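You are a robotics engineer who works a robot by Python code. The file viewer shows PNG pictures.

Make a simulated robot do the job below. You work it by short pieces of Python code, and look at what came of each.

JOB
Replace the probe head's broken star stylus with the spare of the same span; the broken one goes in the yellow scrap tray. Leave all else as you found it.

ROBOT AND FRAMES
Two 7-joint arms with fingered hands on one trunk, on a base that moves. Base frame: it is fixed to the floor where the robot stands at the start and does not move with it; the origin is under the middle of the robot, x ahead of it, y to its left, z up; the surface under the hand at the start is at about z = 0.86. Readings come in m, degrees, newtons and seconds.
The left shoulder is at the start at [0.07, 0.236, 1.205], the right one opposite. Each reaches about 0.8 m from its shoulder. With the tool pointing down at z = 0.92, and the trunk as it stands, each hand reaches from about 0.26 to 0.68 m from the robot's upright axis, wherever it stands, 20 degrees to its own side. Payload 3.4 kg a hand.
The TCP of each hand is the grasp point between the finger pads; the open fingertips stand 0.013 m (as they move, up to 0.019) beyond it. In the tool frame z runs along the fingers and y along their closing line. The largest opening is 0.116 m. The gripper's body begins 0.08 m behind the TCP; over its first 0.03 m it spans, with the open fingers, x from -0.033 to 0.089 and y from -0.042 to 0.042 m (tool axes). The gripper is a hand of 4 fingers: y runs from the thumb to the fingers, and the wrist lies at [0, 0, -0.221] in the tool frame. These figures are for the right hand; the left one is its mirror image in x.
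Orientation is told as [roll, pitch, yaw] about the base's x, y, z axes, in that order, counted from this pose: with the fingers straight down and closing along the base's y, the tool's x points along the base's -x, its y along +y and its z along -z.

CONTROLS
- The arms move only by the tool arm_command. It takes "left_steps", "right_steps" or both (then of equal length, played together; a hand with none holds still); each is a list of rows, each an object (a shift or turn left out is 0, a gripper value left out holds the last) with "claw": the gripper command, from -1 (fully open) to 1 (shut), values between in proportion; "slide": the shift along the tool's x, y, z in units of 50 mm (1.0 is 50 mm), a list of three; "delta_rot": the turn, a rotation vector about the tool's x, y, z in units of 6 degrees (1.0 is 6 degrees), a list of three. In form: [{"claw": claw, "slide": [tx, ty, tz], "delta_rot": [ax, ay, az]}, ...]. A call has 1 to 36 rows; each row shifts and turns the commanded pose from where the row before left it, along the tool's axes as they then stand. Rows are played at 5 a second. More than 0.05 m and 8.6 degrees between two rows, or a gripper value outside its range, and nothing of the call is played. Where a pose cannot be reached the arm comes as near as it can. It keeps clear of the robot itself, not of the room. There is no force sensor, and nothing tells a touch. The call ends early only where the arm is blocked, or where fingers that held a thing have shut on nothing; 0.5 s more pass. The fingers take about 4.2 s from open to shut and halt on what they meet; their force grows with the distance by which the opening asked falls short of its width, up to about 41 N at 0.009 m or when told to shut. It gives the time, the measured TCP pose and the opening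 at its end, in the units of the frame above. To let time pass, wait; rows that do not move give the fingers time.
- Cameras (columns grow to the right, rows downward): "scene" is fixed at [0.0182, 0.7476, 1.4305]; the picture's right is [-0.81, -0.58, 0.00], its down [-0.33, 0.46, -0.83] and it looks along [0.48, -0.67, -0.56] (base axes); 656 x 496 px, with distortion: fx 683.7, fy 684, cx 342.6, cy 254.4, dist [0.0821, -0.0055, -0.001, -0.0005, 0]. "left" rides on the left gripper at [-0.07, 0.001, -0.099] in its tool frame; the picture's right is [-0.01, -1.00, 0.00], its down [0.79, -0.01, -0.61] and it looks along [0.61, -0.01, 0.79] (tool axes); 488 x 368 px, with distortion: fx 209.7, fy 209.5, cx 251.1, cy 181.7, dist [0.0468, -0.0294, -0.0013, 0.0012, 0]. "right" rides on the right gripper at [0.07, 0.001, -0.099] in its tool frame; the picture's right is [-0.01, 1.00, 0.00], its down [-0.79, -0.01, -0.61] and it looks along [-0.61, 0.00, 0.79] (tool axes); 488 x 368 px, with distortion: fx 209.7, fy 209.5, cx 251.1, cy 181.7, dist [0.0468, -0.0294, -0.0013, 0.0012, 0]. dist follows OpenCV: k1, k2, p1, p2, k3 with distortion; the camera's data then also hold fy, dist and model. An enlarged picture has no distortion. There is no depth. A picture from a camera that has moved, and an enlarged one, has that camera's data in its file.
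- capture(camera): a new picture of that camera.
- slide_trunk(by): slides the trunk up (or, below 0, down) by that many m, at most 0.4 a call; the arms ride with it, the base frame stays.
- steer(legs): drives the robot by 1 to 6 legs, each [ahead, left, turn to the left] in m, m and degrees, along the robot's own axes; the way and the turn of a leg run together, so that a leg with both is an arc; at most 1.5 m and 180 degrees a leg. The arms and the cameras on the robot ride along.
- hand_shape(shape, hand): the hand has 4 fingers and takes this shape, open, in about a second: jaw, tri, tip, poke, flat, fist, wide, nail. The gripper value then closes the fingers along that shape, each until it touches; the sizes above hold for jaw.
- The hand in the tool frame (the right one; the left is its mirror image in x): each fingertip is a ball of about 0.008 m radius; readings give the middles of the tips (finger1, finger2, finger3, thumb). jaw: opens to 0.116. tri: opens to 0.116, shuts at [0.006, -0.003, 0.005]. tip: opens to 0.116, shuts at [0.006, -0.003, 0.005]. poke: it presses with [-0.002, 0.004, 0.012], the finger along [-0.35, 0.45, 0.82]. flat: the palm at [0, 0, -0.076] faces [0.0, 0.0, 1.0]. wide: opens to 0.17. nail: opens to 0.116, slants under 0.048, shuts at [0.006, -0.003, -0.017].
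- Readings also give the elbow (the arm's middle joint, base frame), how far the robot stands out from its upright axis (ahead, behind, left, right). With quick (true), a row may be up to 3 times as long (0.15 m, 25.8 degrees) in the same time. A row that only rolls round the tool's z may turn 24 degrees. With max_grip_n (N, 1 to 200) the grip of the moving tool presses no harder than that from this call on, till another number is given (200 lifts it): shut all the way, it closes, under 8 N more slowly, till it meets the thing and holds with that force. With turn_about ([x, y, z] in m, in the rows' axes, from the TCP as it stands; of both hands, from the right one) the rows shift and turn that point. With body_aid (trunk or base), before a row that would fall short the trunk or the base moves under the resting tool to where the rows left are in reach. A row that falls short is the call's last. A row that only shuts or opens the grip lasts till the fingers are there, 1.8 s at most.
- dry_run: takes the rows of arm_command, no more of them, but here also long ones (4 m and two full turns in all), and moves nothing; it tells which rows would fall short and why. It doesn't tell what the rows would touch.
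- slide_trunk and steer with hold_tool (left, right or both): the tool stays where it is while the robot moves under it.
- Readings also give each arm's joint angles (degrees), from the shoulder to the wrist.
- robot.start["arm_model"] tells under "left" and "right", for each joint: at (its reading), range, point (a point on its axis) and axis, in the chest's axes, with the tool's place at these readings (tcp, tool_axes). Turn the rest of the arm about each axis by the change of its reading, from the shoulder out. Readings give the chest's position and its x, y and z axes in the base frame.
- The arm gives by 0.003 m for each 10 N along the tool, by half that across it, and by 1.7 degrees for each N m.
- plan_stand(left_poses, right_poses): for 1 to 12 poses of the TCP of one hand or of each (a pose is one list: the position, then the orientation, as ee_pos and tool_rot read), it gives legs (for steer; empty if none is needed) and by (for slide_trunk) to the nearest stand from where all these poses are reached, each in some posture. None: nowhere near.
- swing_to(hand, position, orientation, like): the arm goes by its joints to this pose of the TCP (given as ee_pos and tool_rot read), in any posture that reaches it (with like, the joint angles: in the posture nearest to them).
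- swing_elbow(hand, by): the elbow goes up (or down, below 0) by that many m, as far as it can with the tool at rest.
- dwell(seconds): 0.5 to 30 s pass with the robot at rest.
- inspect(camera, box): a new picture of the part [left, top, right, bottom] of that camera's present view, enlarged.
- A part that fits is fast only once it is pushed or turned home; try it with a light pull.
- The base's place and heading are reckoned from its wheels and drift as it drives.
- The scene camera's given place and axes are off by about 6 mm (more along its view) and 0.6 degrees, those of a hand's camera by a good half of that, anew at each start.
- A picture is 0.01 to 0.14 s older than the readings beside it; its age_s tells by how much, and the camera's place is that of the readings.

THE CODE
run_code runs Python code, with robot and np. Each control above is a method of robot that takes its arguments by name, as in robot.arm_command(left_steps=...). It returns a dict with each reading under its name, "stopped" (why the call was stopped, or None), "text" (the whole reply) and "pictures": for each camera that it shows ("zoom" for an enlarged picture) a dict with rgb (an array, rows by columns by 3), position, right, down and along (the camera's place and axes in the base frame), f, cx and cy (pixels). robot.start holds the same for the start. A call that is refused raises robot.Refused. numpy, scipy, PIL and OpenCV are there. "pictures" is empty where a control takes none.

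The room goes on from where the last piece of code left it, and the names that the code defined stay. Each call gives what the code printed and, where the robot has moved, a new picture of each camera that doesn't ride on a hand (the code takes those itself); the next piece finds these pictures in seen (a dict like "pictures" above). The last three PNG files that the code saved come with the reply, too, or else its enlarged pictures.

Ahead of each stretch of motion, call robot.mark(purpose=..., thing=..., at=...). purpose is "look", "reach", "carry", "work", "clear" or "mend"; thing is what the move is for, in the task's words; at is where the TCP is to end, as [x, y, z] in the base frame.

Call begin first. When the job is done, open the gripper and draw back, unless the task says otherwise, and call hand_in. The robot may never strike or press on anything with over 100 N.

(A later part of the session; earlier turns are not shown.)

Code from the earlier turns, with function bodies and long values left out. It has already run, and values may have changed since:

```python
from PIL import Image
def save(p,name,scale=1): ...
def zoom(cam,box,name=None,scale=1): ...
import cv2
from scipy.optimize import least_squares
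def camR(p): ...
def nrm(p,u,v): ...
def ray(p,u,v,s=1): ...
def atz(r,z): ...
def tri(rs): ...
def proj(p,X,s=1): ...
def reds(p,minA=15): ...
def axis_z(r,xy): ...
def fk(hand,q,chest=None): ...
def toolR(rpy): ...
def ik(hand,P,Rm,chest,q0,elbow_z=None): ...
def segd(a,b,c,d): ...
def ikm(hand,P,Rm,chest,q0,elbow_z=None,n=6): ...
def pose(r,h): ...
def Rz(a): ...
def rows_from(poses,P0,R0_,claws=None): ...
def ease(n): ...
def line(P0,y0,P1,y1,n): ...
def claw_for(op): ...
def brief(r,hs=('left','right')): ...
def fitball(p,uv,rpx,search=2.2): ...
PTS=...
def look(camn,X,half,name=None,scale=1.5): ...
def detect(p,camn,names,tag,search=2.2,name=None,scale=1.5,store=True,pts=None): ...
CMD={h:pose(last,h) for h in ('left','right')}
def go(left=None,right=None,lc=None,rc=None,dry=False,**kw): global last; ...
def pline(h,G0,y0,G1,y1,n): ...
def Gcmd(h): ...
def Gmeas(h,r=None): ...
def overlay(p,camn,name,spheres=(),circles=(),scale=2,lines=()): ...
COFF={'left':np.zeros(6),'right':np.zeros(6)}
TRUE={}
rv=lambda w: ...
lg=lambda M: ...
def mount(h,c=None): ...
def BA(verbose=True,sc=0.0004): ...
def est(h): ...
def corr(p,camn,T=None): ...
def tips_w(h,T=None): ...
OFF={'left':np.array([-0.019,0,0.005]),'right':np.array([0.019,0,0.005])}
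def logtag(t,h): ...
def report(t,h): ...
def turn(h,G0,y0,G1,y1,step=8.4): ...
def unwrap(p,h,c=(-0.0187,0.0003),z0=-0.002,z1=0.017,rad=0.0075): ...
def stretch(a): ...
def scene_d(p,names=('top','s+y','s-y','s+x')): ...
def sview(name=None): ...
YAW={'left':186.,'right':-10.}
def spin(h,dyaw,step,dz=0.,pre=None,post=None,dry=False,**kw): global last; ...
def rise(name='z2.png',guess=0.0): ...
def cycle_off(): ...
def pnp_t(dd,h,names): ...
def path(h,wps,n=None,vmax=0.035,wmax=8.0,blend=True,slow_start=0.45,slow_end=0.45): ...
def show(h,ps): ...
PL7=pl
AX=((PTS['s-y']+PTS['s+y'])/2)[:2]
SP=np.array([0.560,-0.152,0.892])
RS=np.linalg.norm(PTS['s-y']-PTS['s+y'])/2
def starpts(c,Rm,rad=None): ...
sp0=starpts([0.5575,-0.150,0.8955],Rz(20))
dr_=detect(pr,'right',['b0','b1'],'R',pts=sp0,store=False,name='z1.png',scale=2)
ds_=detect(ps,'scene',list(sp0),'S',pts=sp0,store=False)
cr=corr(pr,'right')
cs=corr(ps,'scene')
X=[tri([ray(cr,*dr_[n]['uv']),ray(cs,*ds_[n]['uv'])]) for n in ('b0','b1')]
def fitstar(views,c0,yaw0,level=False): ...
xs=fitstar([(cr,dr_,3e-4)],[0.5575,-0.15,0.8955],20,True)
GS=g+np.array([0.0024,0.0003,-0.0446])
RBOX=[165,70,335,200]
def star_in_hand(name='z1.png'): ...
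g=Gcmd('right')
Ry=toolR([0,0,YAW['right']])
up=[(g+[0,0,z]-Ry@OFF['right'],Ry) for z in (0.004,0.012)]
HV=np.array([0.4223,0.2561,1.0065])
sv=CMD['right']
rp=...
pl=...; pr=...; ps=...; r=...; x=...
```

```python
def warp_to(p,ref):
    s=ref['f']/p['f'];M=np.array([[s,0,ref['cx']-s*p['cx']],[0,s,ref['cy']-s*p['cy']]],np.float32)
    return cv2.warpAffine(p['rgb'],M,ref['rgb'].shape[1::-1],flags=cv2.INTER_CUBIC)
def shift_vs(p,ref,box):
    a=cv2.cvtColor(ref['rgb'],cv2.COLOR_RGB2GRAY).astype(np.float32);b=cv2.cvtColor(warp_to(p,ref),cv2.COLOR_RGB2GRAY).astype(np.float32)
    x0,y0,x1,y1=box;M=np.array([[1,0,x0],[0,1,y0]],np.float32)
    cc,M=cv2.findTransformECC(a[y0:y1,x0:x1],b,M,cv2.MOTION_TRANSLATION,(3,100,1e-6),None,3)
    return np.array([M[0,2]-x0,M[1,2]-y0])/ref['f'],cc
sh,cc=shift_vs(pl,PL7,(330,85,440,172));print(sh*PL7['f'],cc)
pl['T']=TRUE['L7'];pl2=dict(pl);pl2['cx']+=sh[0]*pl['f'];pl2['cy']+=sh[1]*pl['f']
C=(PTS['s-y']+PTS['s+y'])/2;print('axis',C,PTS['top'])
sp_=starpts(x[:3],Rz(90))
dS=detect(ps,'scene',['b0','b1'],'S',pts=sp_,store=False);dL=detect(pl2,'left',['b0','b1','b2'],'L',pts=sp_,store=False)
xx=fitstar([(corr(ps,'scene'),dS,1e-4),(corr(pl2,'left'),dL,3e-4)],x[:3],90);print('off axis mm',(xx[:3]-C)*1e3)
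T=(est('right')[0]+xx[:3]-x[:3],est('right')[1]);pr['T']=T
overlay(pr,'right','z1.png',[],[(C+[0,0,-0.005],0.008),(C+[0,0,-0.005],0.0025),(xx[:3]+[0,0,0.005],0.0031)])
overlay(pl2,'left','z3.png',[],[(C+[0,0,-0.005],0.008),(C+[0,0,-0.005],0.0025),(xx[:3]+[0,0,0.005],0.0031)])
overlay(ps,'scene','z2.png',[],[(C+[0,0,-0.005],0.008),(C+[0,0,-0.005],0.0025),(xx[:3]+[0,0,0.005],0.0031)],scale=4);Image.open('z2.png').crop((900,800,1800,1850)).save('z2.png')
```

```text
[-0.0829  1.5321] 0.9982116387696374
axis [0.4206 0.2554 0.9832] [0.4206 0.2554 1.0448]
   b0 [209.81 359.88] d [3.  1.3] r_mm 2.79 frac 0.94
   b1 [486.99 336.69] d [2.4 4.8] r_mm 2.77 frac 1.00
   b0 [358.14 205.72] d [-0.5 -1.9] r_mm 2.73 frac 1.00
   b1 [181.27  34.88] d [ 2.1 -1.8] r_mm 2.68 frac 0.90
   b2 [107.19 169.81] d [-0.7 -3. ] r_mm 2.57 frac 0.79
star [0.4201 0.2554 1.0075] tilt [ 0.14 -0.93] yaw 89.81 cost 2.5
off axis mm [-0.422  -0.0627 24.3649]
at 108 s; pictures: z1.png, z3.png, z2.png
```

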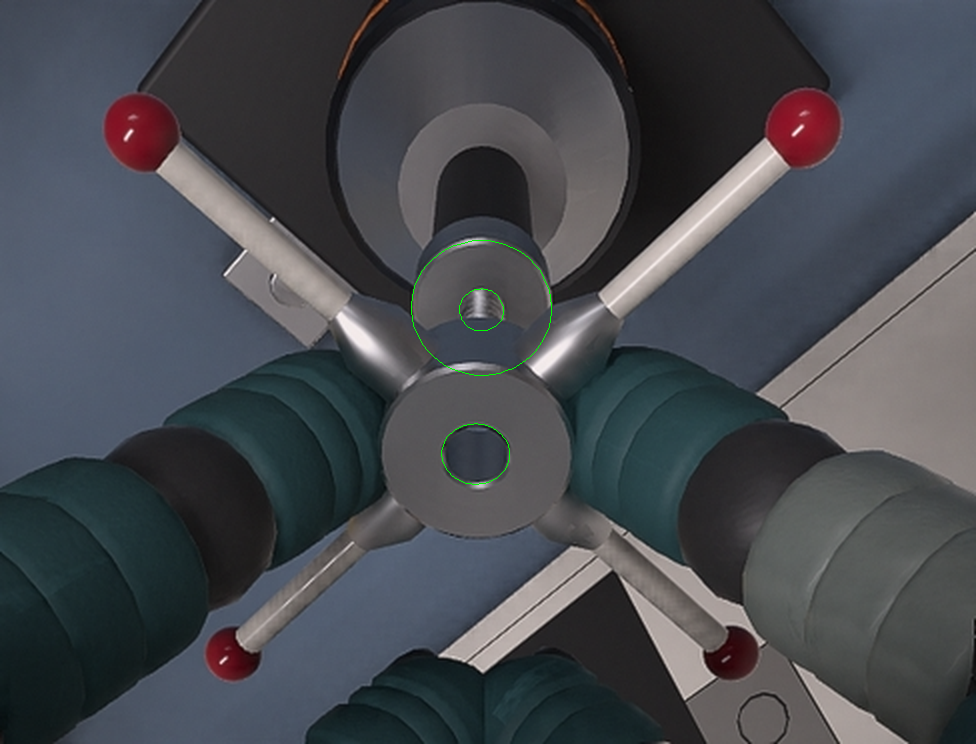

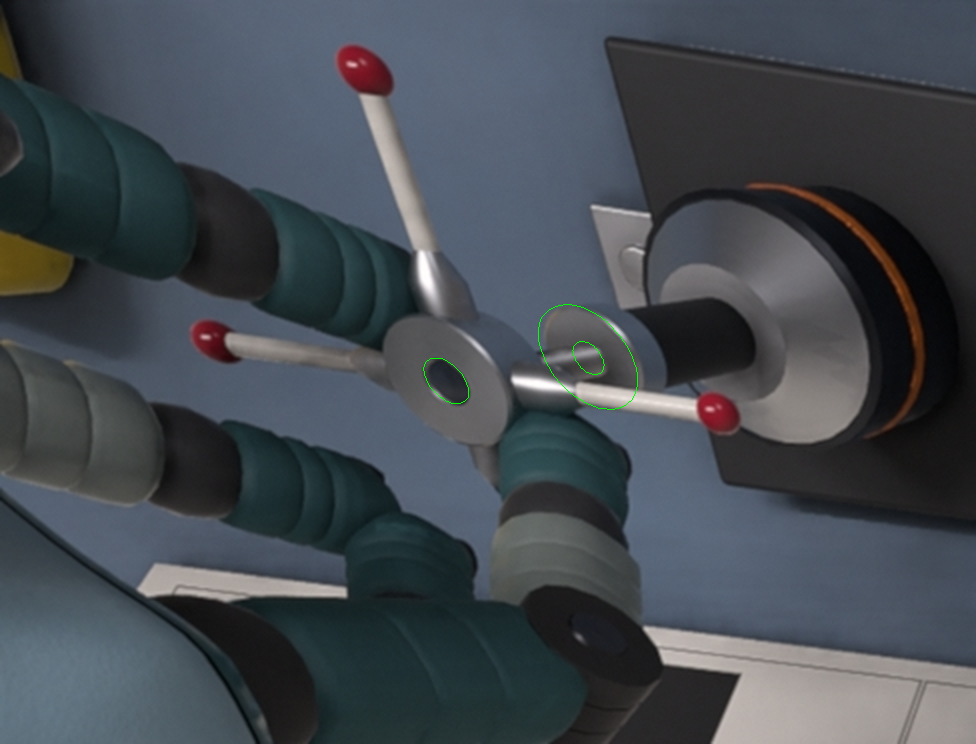

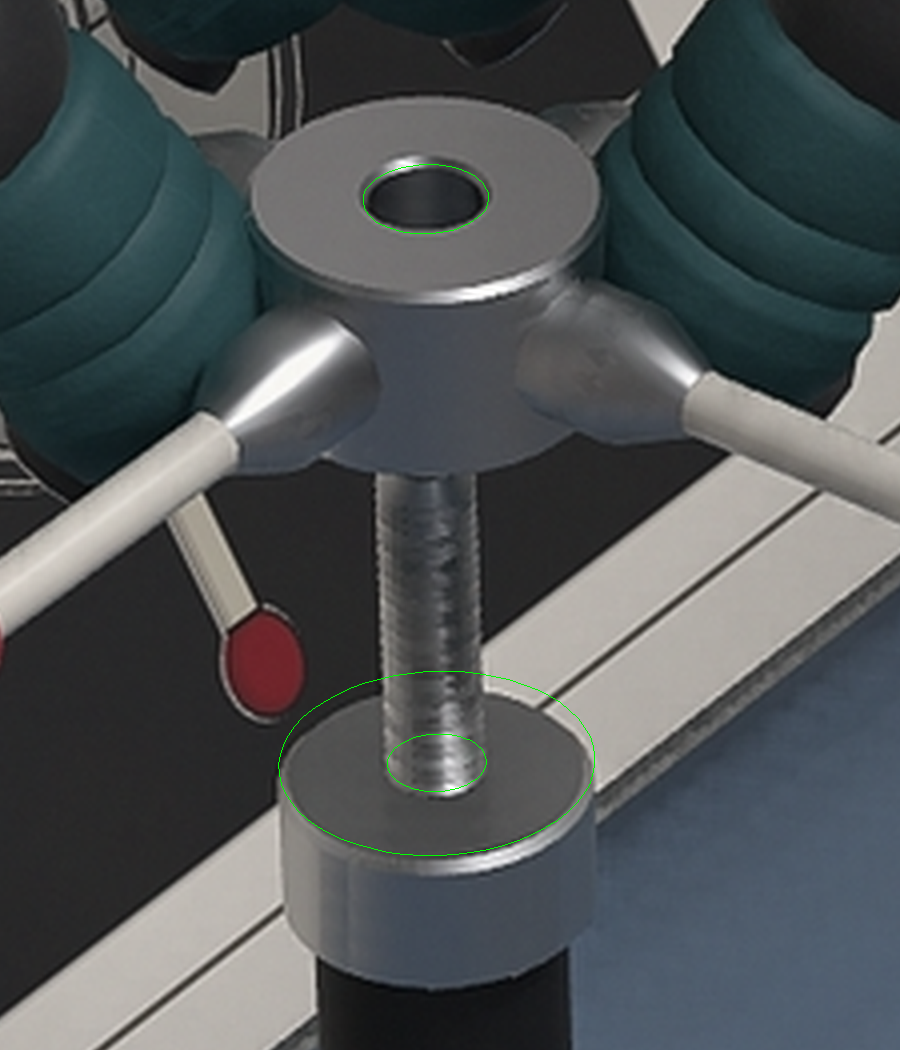

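```python
g=Gcmd('right');Ry=toolR([0,0,-45.05])
rp=[(g+[0.0004,0.00008,-z]-Ry@OFF['right'],Ry) for z in (0.002,0.0045,0.007,0.0095,0.0125,0.016,0.0195,0.0225,0.0245)]
robot.mark(purpose='carry',thing='spare star stylus onto the probe head',at=rp[-1][0].tolist())
r=go(None,rp);YAW['right']=-45.05;brief(r,['right'])
x,pr,dR_=star_in_hand()
def star_world(c0,names_s=('b0','b1'),names_l=('b0','b1','b2')):
    ps=sview('z2.png');pl=look('left',[*AX,0.99],0.085,'z3.png',2)
    sh,cc=shift_vs(pl,PL7,(330,85,440,172));pl['T']=TRUE['L7'];pl['cx']+=sh[0]*pl['f'];pl['cy']+=sh[1]*pl['f']
    sp_=starpts(c0,Rz(90))
    dS=detect(ps,'scene',names_s,'S',pts=sp_,store=False);dL=detect(pl,'left',names_l,'L',pts=sp_,store=False)
    xx=fitstar([(corr(ps,'scene'),dS,1e-4),(corr(pl,'left'),dL,3e-4)],c0,90);print('off seat mm',(xx[:3]-C)*1e3);return xx
xx=star_world(x[:3])
```

```text
t 110.1 stopped None chest [0.0528, 0.102, 1.2053]
right [0.4354, 0.2426, 0.9874] [0.0, -0.2, -45.2] op 0.0116 q [92.0, -9.8, -91.1, 76.3, -87.9, 89.0, -138.7] elb [0.383, -0.0595, 1.2114] 
   tips [[0.0183, 0.0134, 0.0032], [-0.019, 0.0055, 0.0045], [-0.0191, -0.0059, 0.0039], [0.0195, -0.015, 0.0038]]
   b0 [400.96  64.19] d [-2.  -2.6] r_mm 2.88 frac 0.88
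   b1 [68.17 66.2 ] d [-5.4 -2.5] r_mm 2.83 frac 0.87
   b2 [114.45 326.09] d [-3.4 -1.7] r_mm 2.68 frac 0.75
   b3 [364.1  324.78] d [-1.4 -1.5] r_mm 2.73 frac 0.77
star [0.4209 0.2556 0.9836] tilt [0.55 0.33] yaw 90.02 cost 5.1
in tool [19.65 -0.56  3.39]
   b0 [209.92 457.79] d [-1.4 -2.5] r_mm 2.78 frac 0.98
   b1 [482.14 432.09] d [-1.9 -1. ] r_mm 2.78 frac 0.94
   b0 [388.4  199.16] d [-0.1  1.2] r_mm 2.72 frac 1.00
   b1 [229.72  41.15] d [1.1 1.6] r_mm 2.65 frac 0.97
   b2 [157.53 165.35] d [ 0.8 -0. ] r_mm 2.55 frac 0.79
star [0.4212 0.2557 0.9837] tilt [0.53 0.19] yaw 89.78 cost 3.0
off seat mm [0.5934 0.3083 0.5463]
at 110 s; pictures: scene, z1.png, z2.png, z3.png
```

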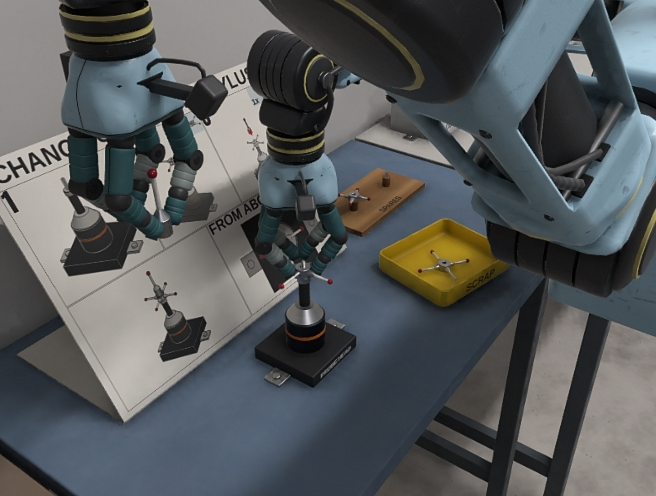

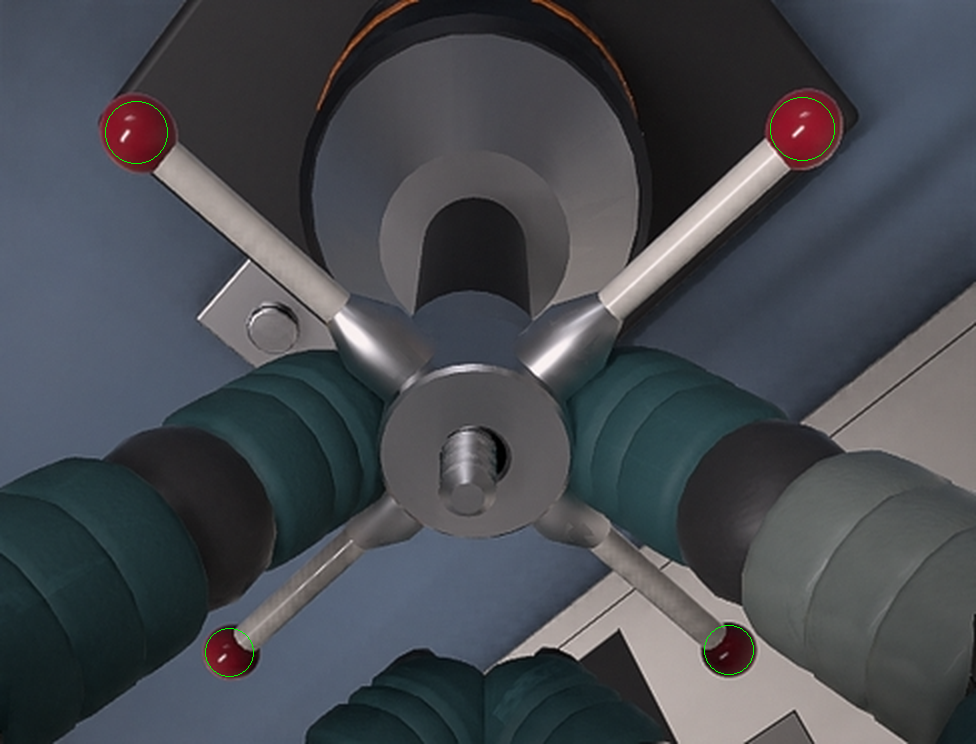

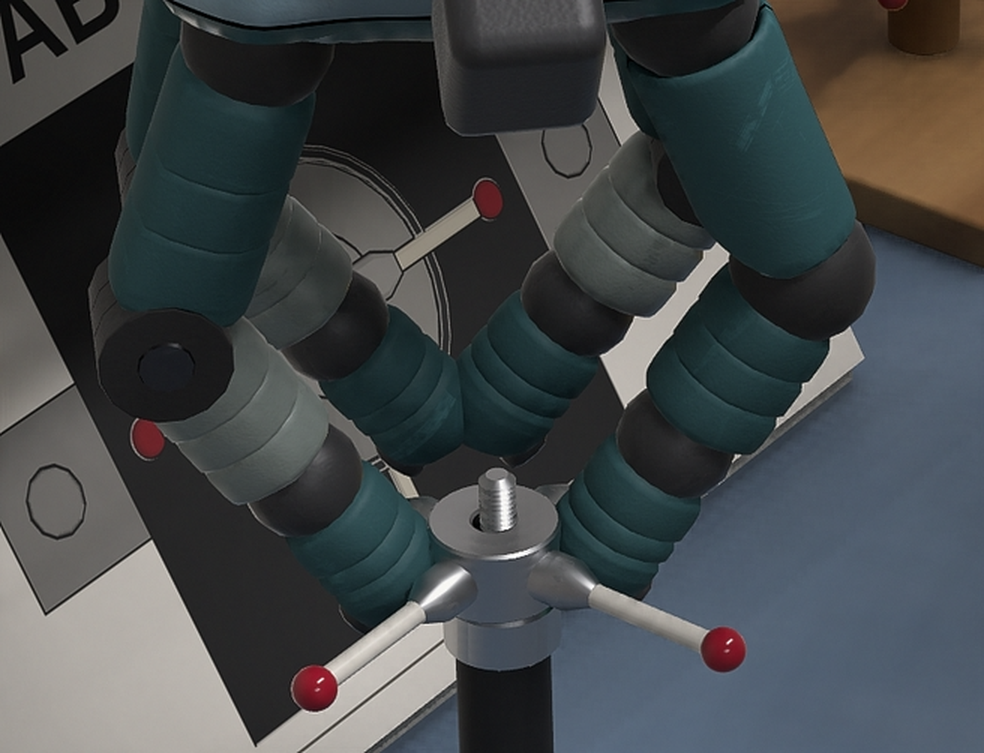

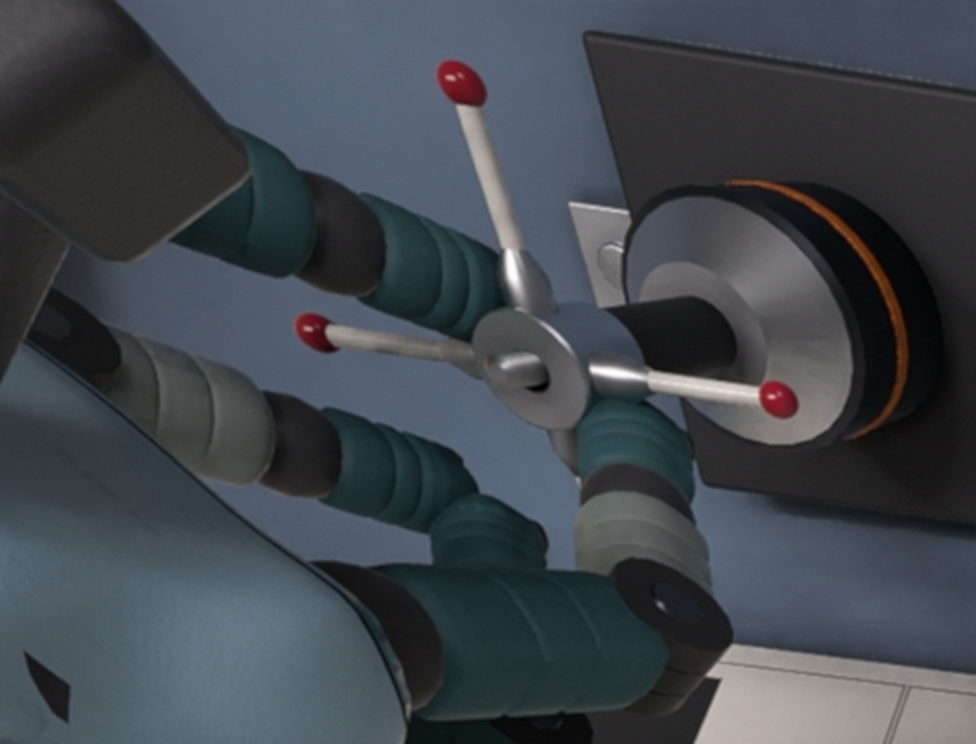

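```python
g=Gcmd('right')+[-0.00065,-0.00035,-0.0008];Ry=toolR([0,0,-44.9]);P=(g-Ry@OFF['right'],Ry)
r=go(None,[P,P,P],rc=[None,None,claw_for(0.025)]);YAW['right']=-44.9;brief(r,['right'])
xx=star_world(C);zoom('right',RBOX,'z1.png',2);
```

```text
t 111.9 stopped None chest [0.053, 0.1022, 1.2053]
right [0.4347, 0.2416, 0.9861] [0.0, -0.2, -45.2] op 0.0252 q [92.0, -9.7, -91.2, 76.6, -87.9, 88.9, -138.5] elb [0.3842, -0.0641, 1.2136] 
   tips [[0.0197, 0.0202, 0.0049], [-0.0197, 0.0201, 0.0043], [-0.0184, -0.0205, 0.0044], [0.019, -0.0209, 0.006]]
   b0 [211.83 462.32] d [-1.8  0.1] r_mm 2.79 frac 0.93
   b1 [483.78 435.38] d [-2.4  0.4] r_mm 2.78 frac 1.00
   b0 [388.96 197.35] d [1.1 1.1] r_mm 2.70 frac 1.00
   b1 [230.05  39.5 ] d [1.9 1.7] r_mm 2.64 frac 0.95
   b2 [157.   164.18] d [0.7 0.5] r_mm 2.55 frac 0.79
star [0.4208 0.2556 0.9832] tilt [-0.09 -0.05] yaw 89.85 cost 2.0
off seat mm [ 0.2763  0.2168 -0.029 ]
at 112 s; pictures: scene, z2.png, z3.png, z1.png
```

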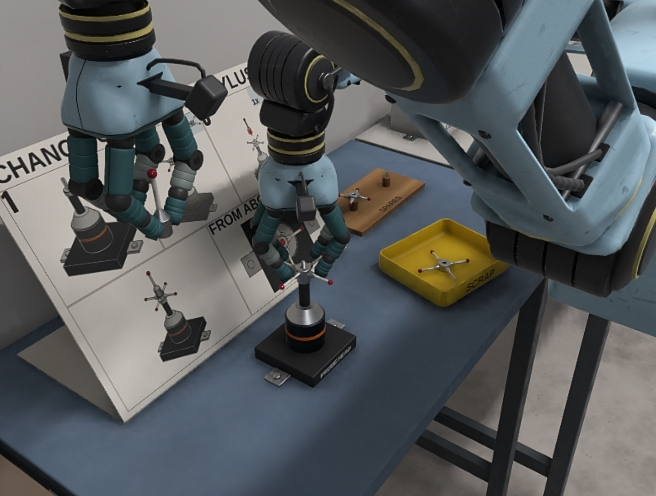

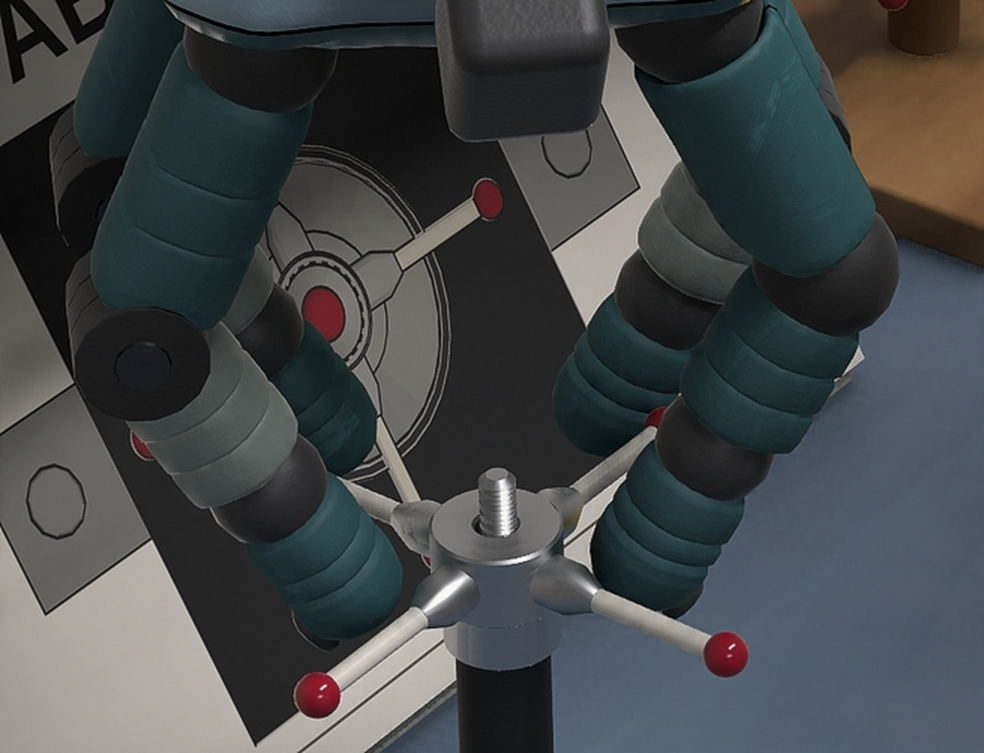

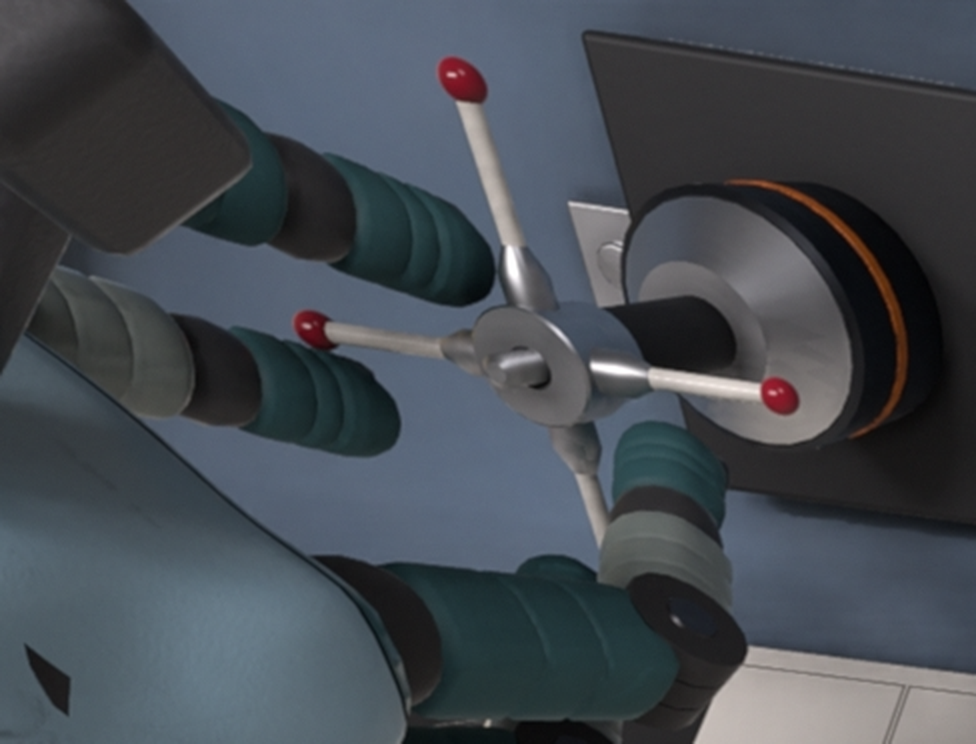

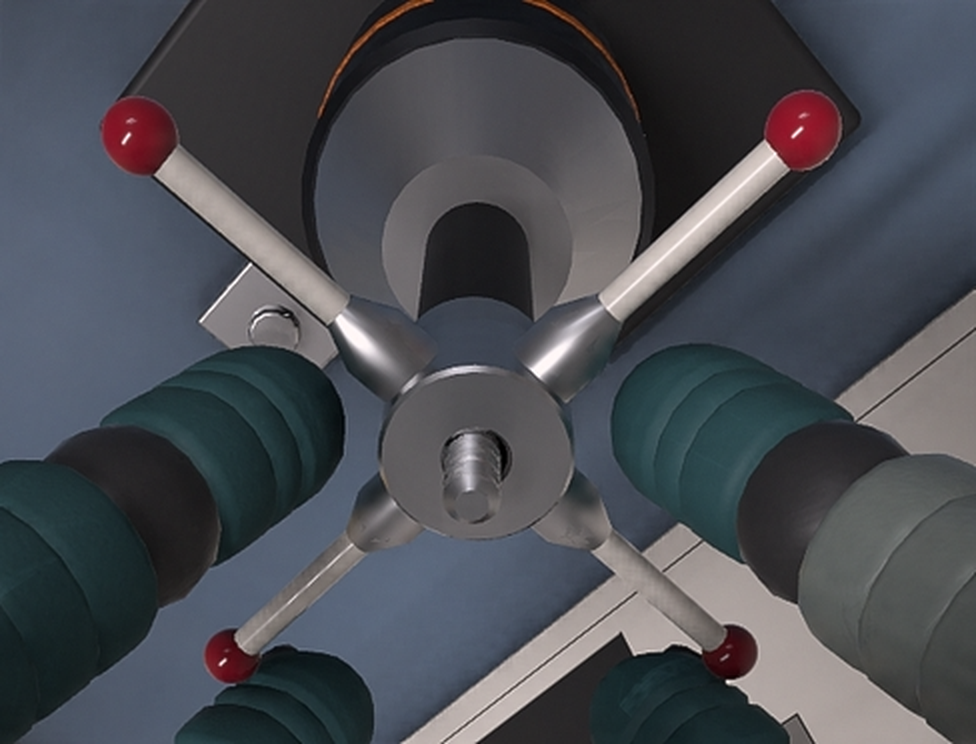

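```python
NEW=starpts(xx[:3],Rz(np.degrees(xx[5])))
LB=PTS['top'][2]-C[2]-0.0053;print(LB)
SB=[195,105,305,210]
pk=zoom('left',SB);pk['T']=TRUE['L7']
P,Rm=TRUE['L7'];G=P+Rm@OFF['left']
ps=look('scene',G+[0,0,0.02],0.04)
pts={'top':G+[0,0,0.046]}
a=detect(pk,'left',['top'],'x',pts=pts,store=False);b=detect(ps,'scene',['top'],'x',pts=pts,store=False)
X,e=tri([ray(corr(pk,'left'),*a['top']['uv']),ray(corr(ps,'scene'),*b['top']['uv'])]);print('ball in tool',Rm.T@(X-P)*1e3,e)
def sty_overlay(p,camn,name,top,bot,scale=2):
    u=(top-bot)/np.linalg.norm(top-bot)
    overlay(p,camn,name,[(top,0.004)],[(bot,0.0075),(bot+u*0.016,0.0075),(bot+u*0.024,0.0022)],scale,[(bot,top)])
sty_overlay(pk,'left','z1.png',X,X-[0,0,LB],2.5);sty_overlay(ps,'scene','z2.png',X,X-[0,0,LB],2)
```

```text
0.05628201137721153
   top [252.53 305.23] d [18.5  6.2] r_mm 3.69 frac 0.97
   top [291.85 138.62] d [-13.1  12.2] r_mm 3.73 frac 0.68
ball in tool [-17.3854  -1.6882 -39.5611] [0.0003078989857576107, 0.0003078989857578207]
at 112 s; pictures: z1.png, z2.png
```

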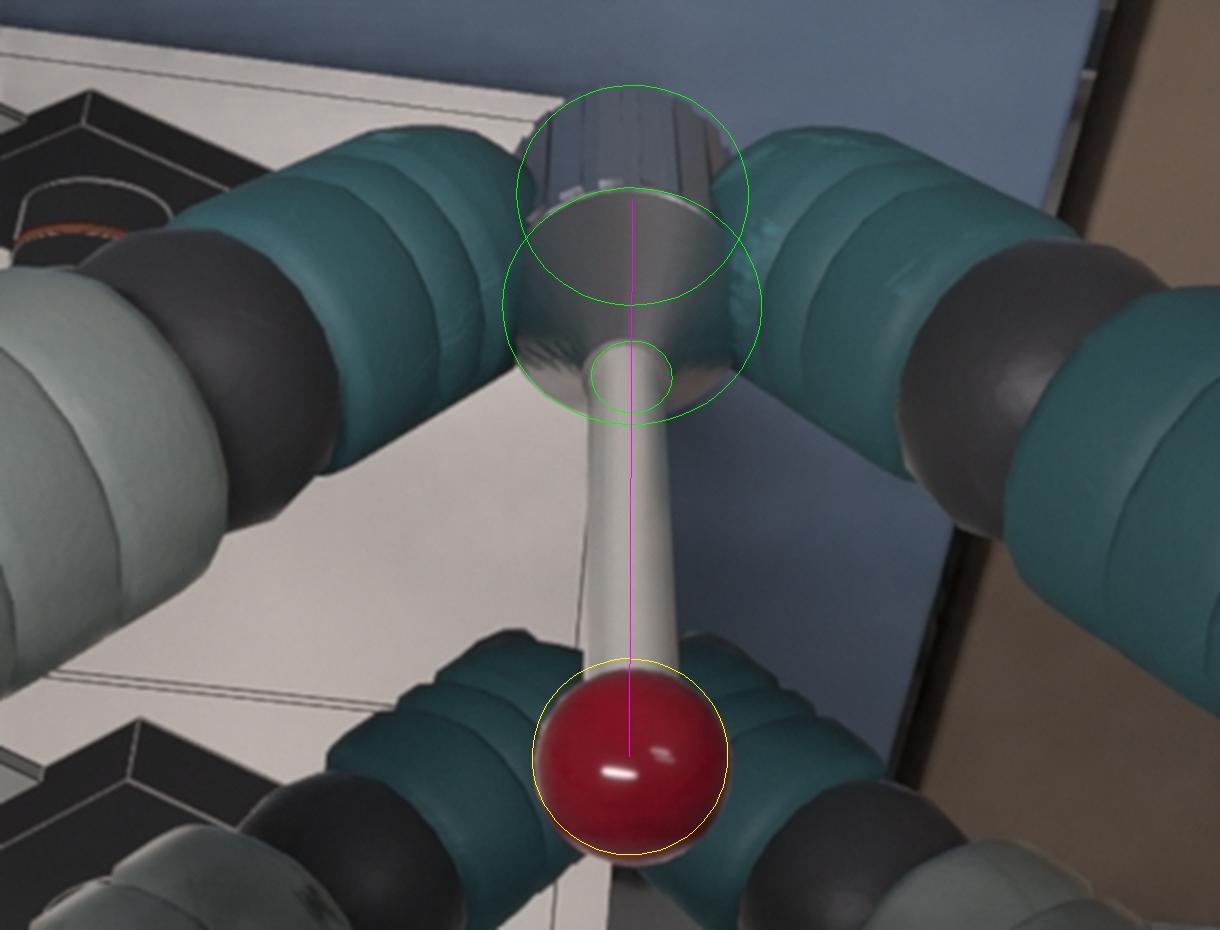

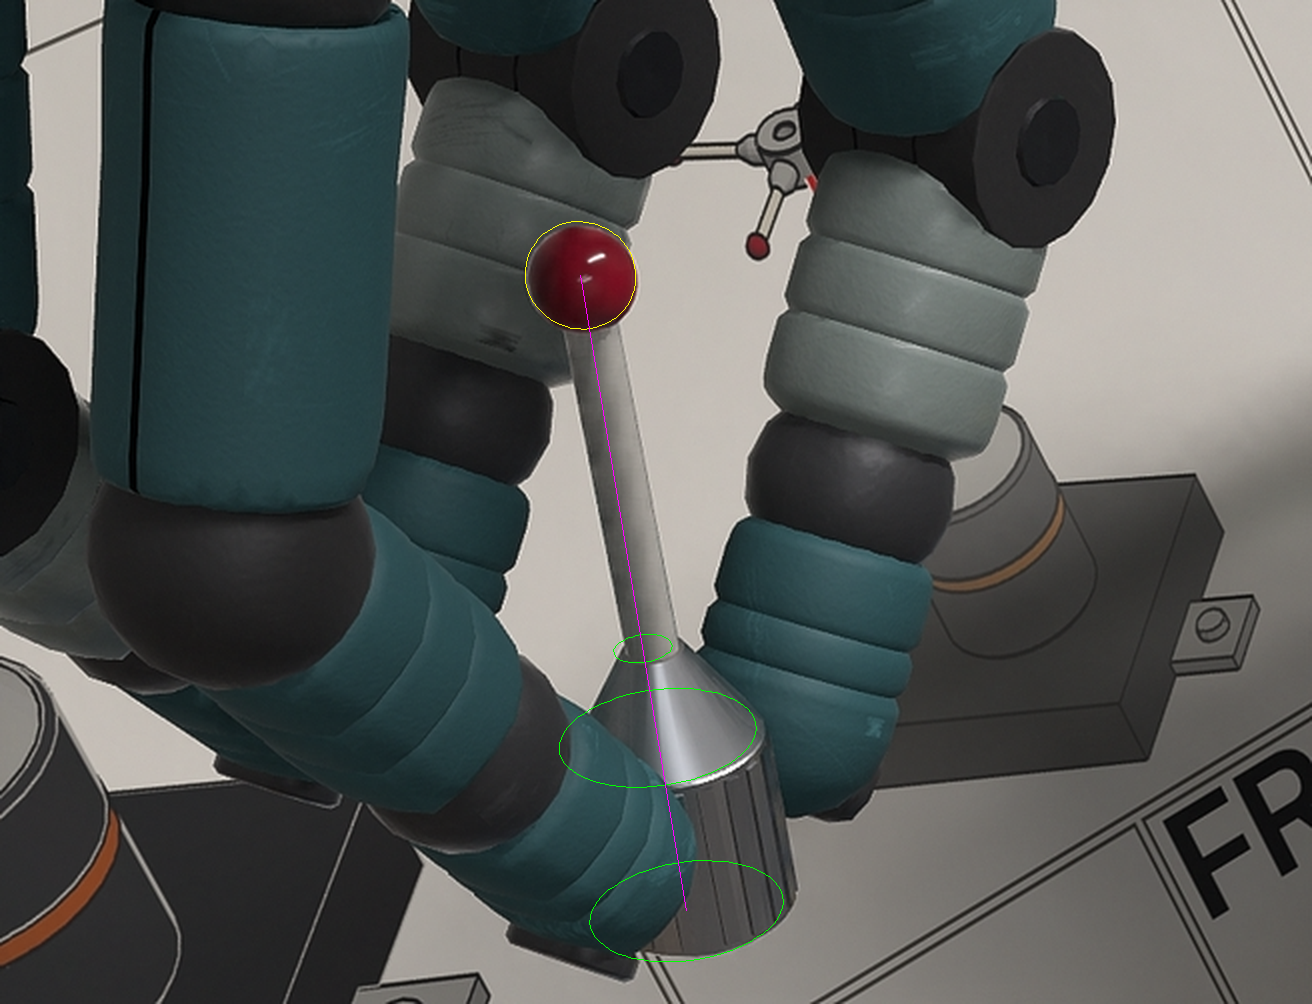

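```python
g=Gcmd('right');Ry=toolR([0,0,YAW['right']])
up=[(g+[0,0,z]-Ry@OFF['right'],Ry) for z in (0.004,0.012,0.024)]
sv=CMD['right'];CMD['right']=up[-1]
rp=up+path('right',[(g+[0,0,0.075],-44.9),([0.345,0.05,1.12],-12)],slow_start=0.45,slow_end=0.35);CMD['right']=sv
HL=np.array([0.4210,0.2545,1.015])
lp=path('left',[(HL+[0,0,0.075],186),(HL,186)],slow_start=0.35,slow_end=0.2)
lp=[CMD['left']]*7+lp;rp=rp+[rp[-1]]*(len(lp)-len(rp))
print(np.array([[*(a[0]),*(b[0]),np.linalg.norm(a[0][:2]-b[0][:2])] for a,b in zip(lp,rp)]))
if len(lp)==len(rp) and go(lp,rp,dry=True):
    robot.mark(purpose='carry',thing='centre stylus back onto the probe head',at=(lp[-1][0]-[0,0,0.008]).tolist())
    r=go(lp,rp,rc=[None]*5+[claw_for(0.07)]*(len(rp)-5));YAW['right']=-12.;brief(r)
    ps=sview('z2.png');pl=look('left',[*AX,1.0],0.06,'z1.png',2);pr=look('right',[*AX,1.0],0.06,'z3.png',2)
```

```text
[[0.4389 0.442  1.145  0.4355 0.2424 0.9902 0.1996]
 [0.4389 0.442  1.145  0.4355 0.2424 0.9982 0.1996]
 [0.4389 0.442  1.145  0.4355 0.2424 1.0102 0.1996]
 [0.4389 0.442  1.145  0.4355 0.2424 1.0245 0.1996]
 [0.4389 0.442  1.145  0.4324 0.2336 1.0504 0.2084]
 [0.4389 0.442  1.145  0.4239 0.2095 1.0672 0.2329]
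 [0.4389 0.442  1.145  0.4144 0.183  1.0787 0.2602]
 [0.439  0.4314 1.1422 0.4047 0.156  1.0886 0.2776]
 [0.4391 0.4104 1.1365 0.3947 0.1288 1.0979 0.285 ]
 [0.4392 0.3802 1.1283 0.3846 0.1017 1.1068 0.2839]
 [0.4394 0.3502 1.1198 0.3744 0.0745 1.1157 0.2833]
 [0.4396 0.3205 1.1105 0.3672 0.0555 1.1219 0.2746]
 [0.4397 0.2916 1.0987 0.3636 0.046  1.125  0.2571]
 [0.4398 0.2668 1.0802 0.3636 0.046  1.125  0.2336]
 [0.4399 0.2575 1.0574 0.3636 0.046  1.125  0.2248]
 [0.4399 0.2565 1.0387 0.3636 0.046  1.125  0.2238]
 [0.4399 0.2565 1.0262 0.3636 0.046  1.125  0.2238]
 [0.4399 0.2565 1.02   0.3636 0.046  1.125  0.2238]]
every row is in reach
left fingertips at the last pose, as now bent (base frame): [[0.421, 0.243, 1.017], [0.458, 0.252, 1.018], [0.457, 0.262, 1.018], [0.418, 0.265, 1.017]]
right fingertips at the last pose, as now bent (base frame): [[0.349, 0.068, 1.121], [0.386, 0.06, 1.121], [0.377, 0.02, 1.12], [0.34, 0.028, 1.12]]
t 116.1 stopped None chest [0.053, 0.1003, 1.2046]
left [0.438, 0.2541, 1.022] [0.0, 0.1, -173.4] op 0.0073 q [-41.2, 141.4, 45.3, 122.5, -62.0, 64.8, 159.1] elb [0.2837, 0.4928, 1.3627] 
   tips [[-0.0189, 0.0115, 0.0043], [0.0186, 0.0048, 0.0031], [0.0188, -0.0048, 0.0026], [-0.0192, -0.0119, 0.0043]]
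right [0.3618, 0.0454, 1.1242] [-0.1, -0.2, -11.8] op 0.0698 q [100.0, 29.5, -70.9, 121.8, -69.6, 105.3, -161.6] elb [0.3668, -0.2482, 1.2588] 
   tips [[0.0191, 0.0428, 0.0053], [-0.0193, 0.0428, 0.0047], [-0.0198, -0.0433, 0.005], [0.0186, -0.0427, 0.0051]]
at 116 s; pictures: scene, z2.png, z1.png, z3.png
```

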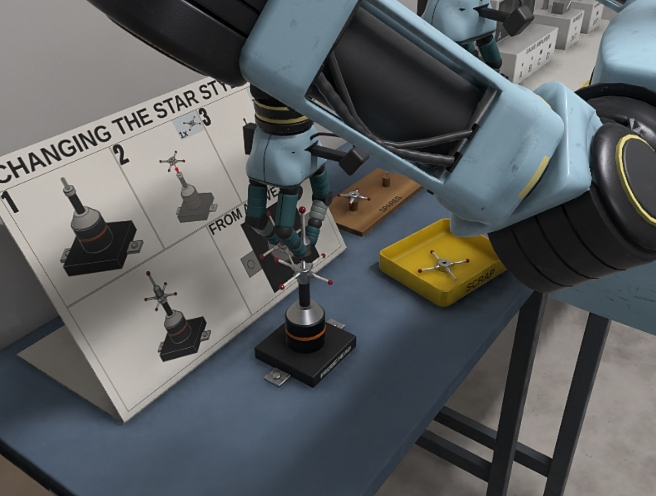

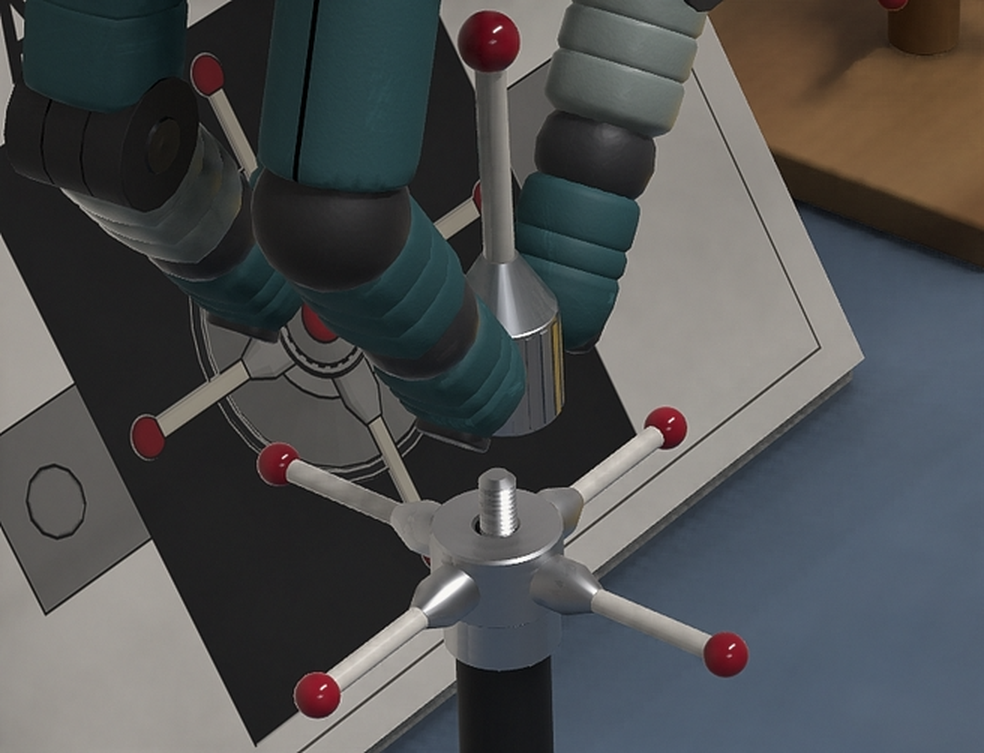

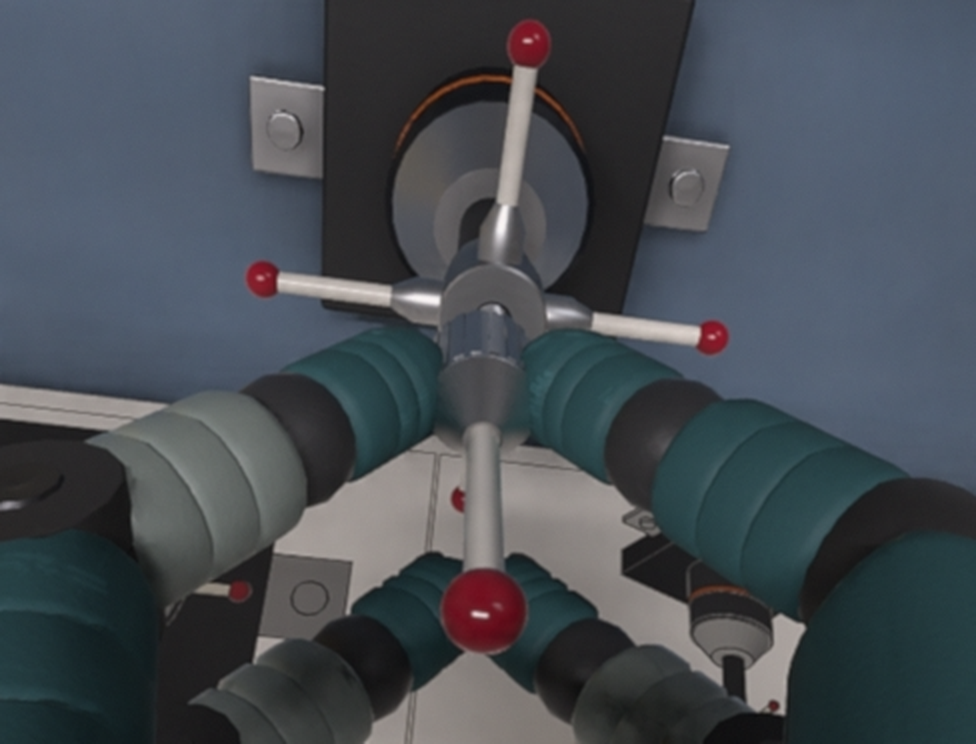

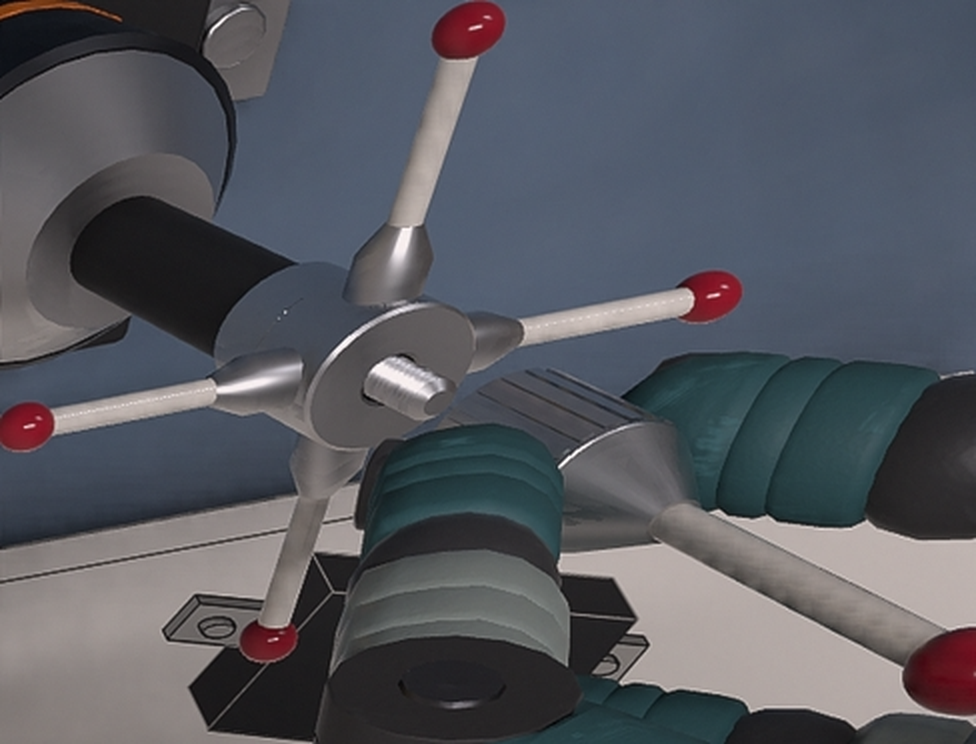

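```python
def locate(p,h,names,pts=None):
    pts=NEW if pts is None else pts
    p.pop('T',None);dd=detect(p,h,names,'x',pts=pts,store=False);P,Rm=est(h);m=mount(h)
    def f(x):
        e=[];R2=rv(x[3:])@Rm
        for n,b in dd.items():
            if b['frac']<0.55: continue
            v=m[1].T@(R2.T@(pts[n]-P-x[:3])-m[0]);e+=list((v/np.linalg.norm(v)-b['n'])/4e-4)
        return e+list(x[:3]/0.003)+list(x[3:]/np.radians(0.25))
    s=least_squares(f,np.zeros(6),x_scale=1e-3);p['T']=(P+s.x[:3],rv(s.x[3:])@Rm);print(h,'shift',(s.x[:3]*1e3).round(2),np.degrees(s.x[3:]).round(2),'cost %.1f'%s.cost)
def shaft_mid(c,top,bot):
    u=(top-bot)/np.linalg.norm(top-bot);img=cv2.GaussianBlur(c['rgb'].astype(np.float32),(0,0),0.7);out=[]
    for s in np.linspace(0.027,0.047,11):
        X=bot+u*s;n=np.cross(u,X-c['position']);n/=np.linalg.norm(n);t=np.linspace(-0.0036,0.0036,145)
        uv=np.array([proj(c,X+n*k) for k in t]).astype(np.float32)
        if uv.min()<1 or uv[:,0].max()>img.shape[1]-2 or uv[:,1].max()>img.shape[0]-2: continue
        v=cv2.remap(img,uv[None,:,0],uv[None,:,1],cv2.INTER_CUBIC)[0]
        if v[72,0]>1.5*v[72,1]: continue
        gr=np.sqrt(np.linalg.norm(np.gradient(v,axis=0),axis=1))
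        sc=[(gr[i]+gr[i+w]+min(gr[i],gr[i+w]),i,w) for w in range(76,85) for i in range(0,145-w)];_,i,w=max(sc)
        d=X+n*(t[i]+t[i+w])/2-c['position'];out.append((c['position'],d/np.linalg.norm(d)))
    return out
def fit_stylus(views,top0):
    rs=[]
    for p,h in views:
        b=detect(p,h,['top'],'x',pts={'top':top0},store=False)
        if 'top' in b and b['top']['frac']>0.45: rs.append(ray(corr(p,h),*b['top']['uv']))
    top,e=tri(rs);print('ball res mm',np.round(np.array(e)*1e3,2));bot=top-[0,0,LB]
    for it in range(2):
        M=[m for p,h in views for m in shaft_mid(corr(p,h),top,bot)]
        def f(x):
            u=np.array([x[0],x[1],1.]);return [np.dot(top-o,np.cross(u,d))/np.linalg.norm(np.cross(u,d))/5e-5 for o,d in M]
        s=least_squares(f,[0,0],loss='cauchy');u=np.r_[s.x,1];u/=np.linalg.norm(u);bot=top-u*LB
    print('top-axis',((top-PTS['top'])*1e3).round(2),'bot-axis',((bot-C-[0,0,0.0053])*1e3).round(2),'tilt',np.degrees(s.x).round(2),'res',np.median(np.abs(s.fun))*0.05)
    return top,bot
dS=detect(ps,'scene',list(NEW),'S',pts=NEW,store=False)
locate(pl,'left',['b0','b1','b2']);locate(pr,'right',list(NEW))
top,bot=fit_stylus([(ps,'scene'),(pl,'left'),(pr,'right')],PTS['top']+[0,-0.002,0.016])
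sty_overlay(pl,'left','z1.png',top,bot,2.5);sty_overlay(ps,'scene','z2.png',top,bot,2);sty_overlay(pr,'right','z3.png',top,bot,2)
P,Rm=pl['T'];print(Rm.T@(top-P),Rm.T@(bot-P))
```

```text
b0 [211.8  462.41] d [0.4 0.3] r_mm 2.78 frac 0.98
   b1 [483.88 435.4 ] d [-0.3  0. ] r_mm 2.76 frac 0.99
   b2 [443.88 284.01] d [ 0.1 -0.4] r_mm 2.73 frac 0.69
   b3 [185.92 308.54] d [0.2 0.3] r_mm 2.78 frac 0.77
   b0 [355.4  168.33] d [ 0.6 -0.7] r_mm 2.60 frac 0.81
   b1 [264.07  21.68] d [4.2 3.1] r_mm 2.79 frac 0.89
   b2 [131.07 139.09] d [ 5.9 -1.2] r_mm 2.60 frac 0.84
left shift [-0.82 -1.15  3.37] [ 0.05 -0.06  0.31] cost 2.6
   b0 [353.41 147.8 ] d [1.4 0.3] r_mm 2.76 frac 0.80
   b1 [234.17  14.59] d [1.6 0.8] r_mm 2.81 frac 1.00
   b2 [ 12.44 212.94] d [ 1.3 -0.1] r_mm 2.79 frac 1.00
   b3 [134.14 319.17] d [ 1.  -0.6] r_mm 2.84 frac 0.76
right shift [-0.69 -0.51  0.86] [-0.11 -0.12  0.  ] cost 0.6
   top [327.26  25.85] d [-1.5 -7.7] r_mm 3.53 frac 0.61
   top [241.27 304.73] d [5.3 6.1] r_mm 3.81 frac 1.00
   top [485.81 334.93] d [19.9  3.2] r_mm 3.71 frac 0.98
ball res mm [0.02 0.1  0.1 ]
top-axis [-0.5  -1.03 18.35] bot-axis [-0.24 -1.38 18.35] tilt [-0.26  0.36] res 0.05227452933420416
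[-0.0177 -0.0015 -0.0403] [-0.0176 -0.0011  0.0159]
at 116 s; pictures: z1.png, z2.png, z3.png
```

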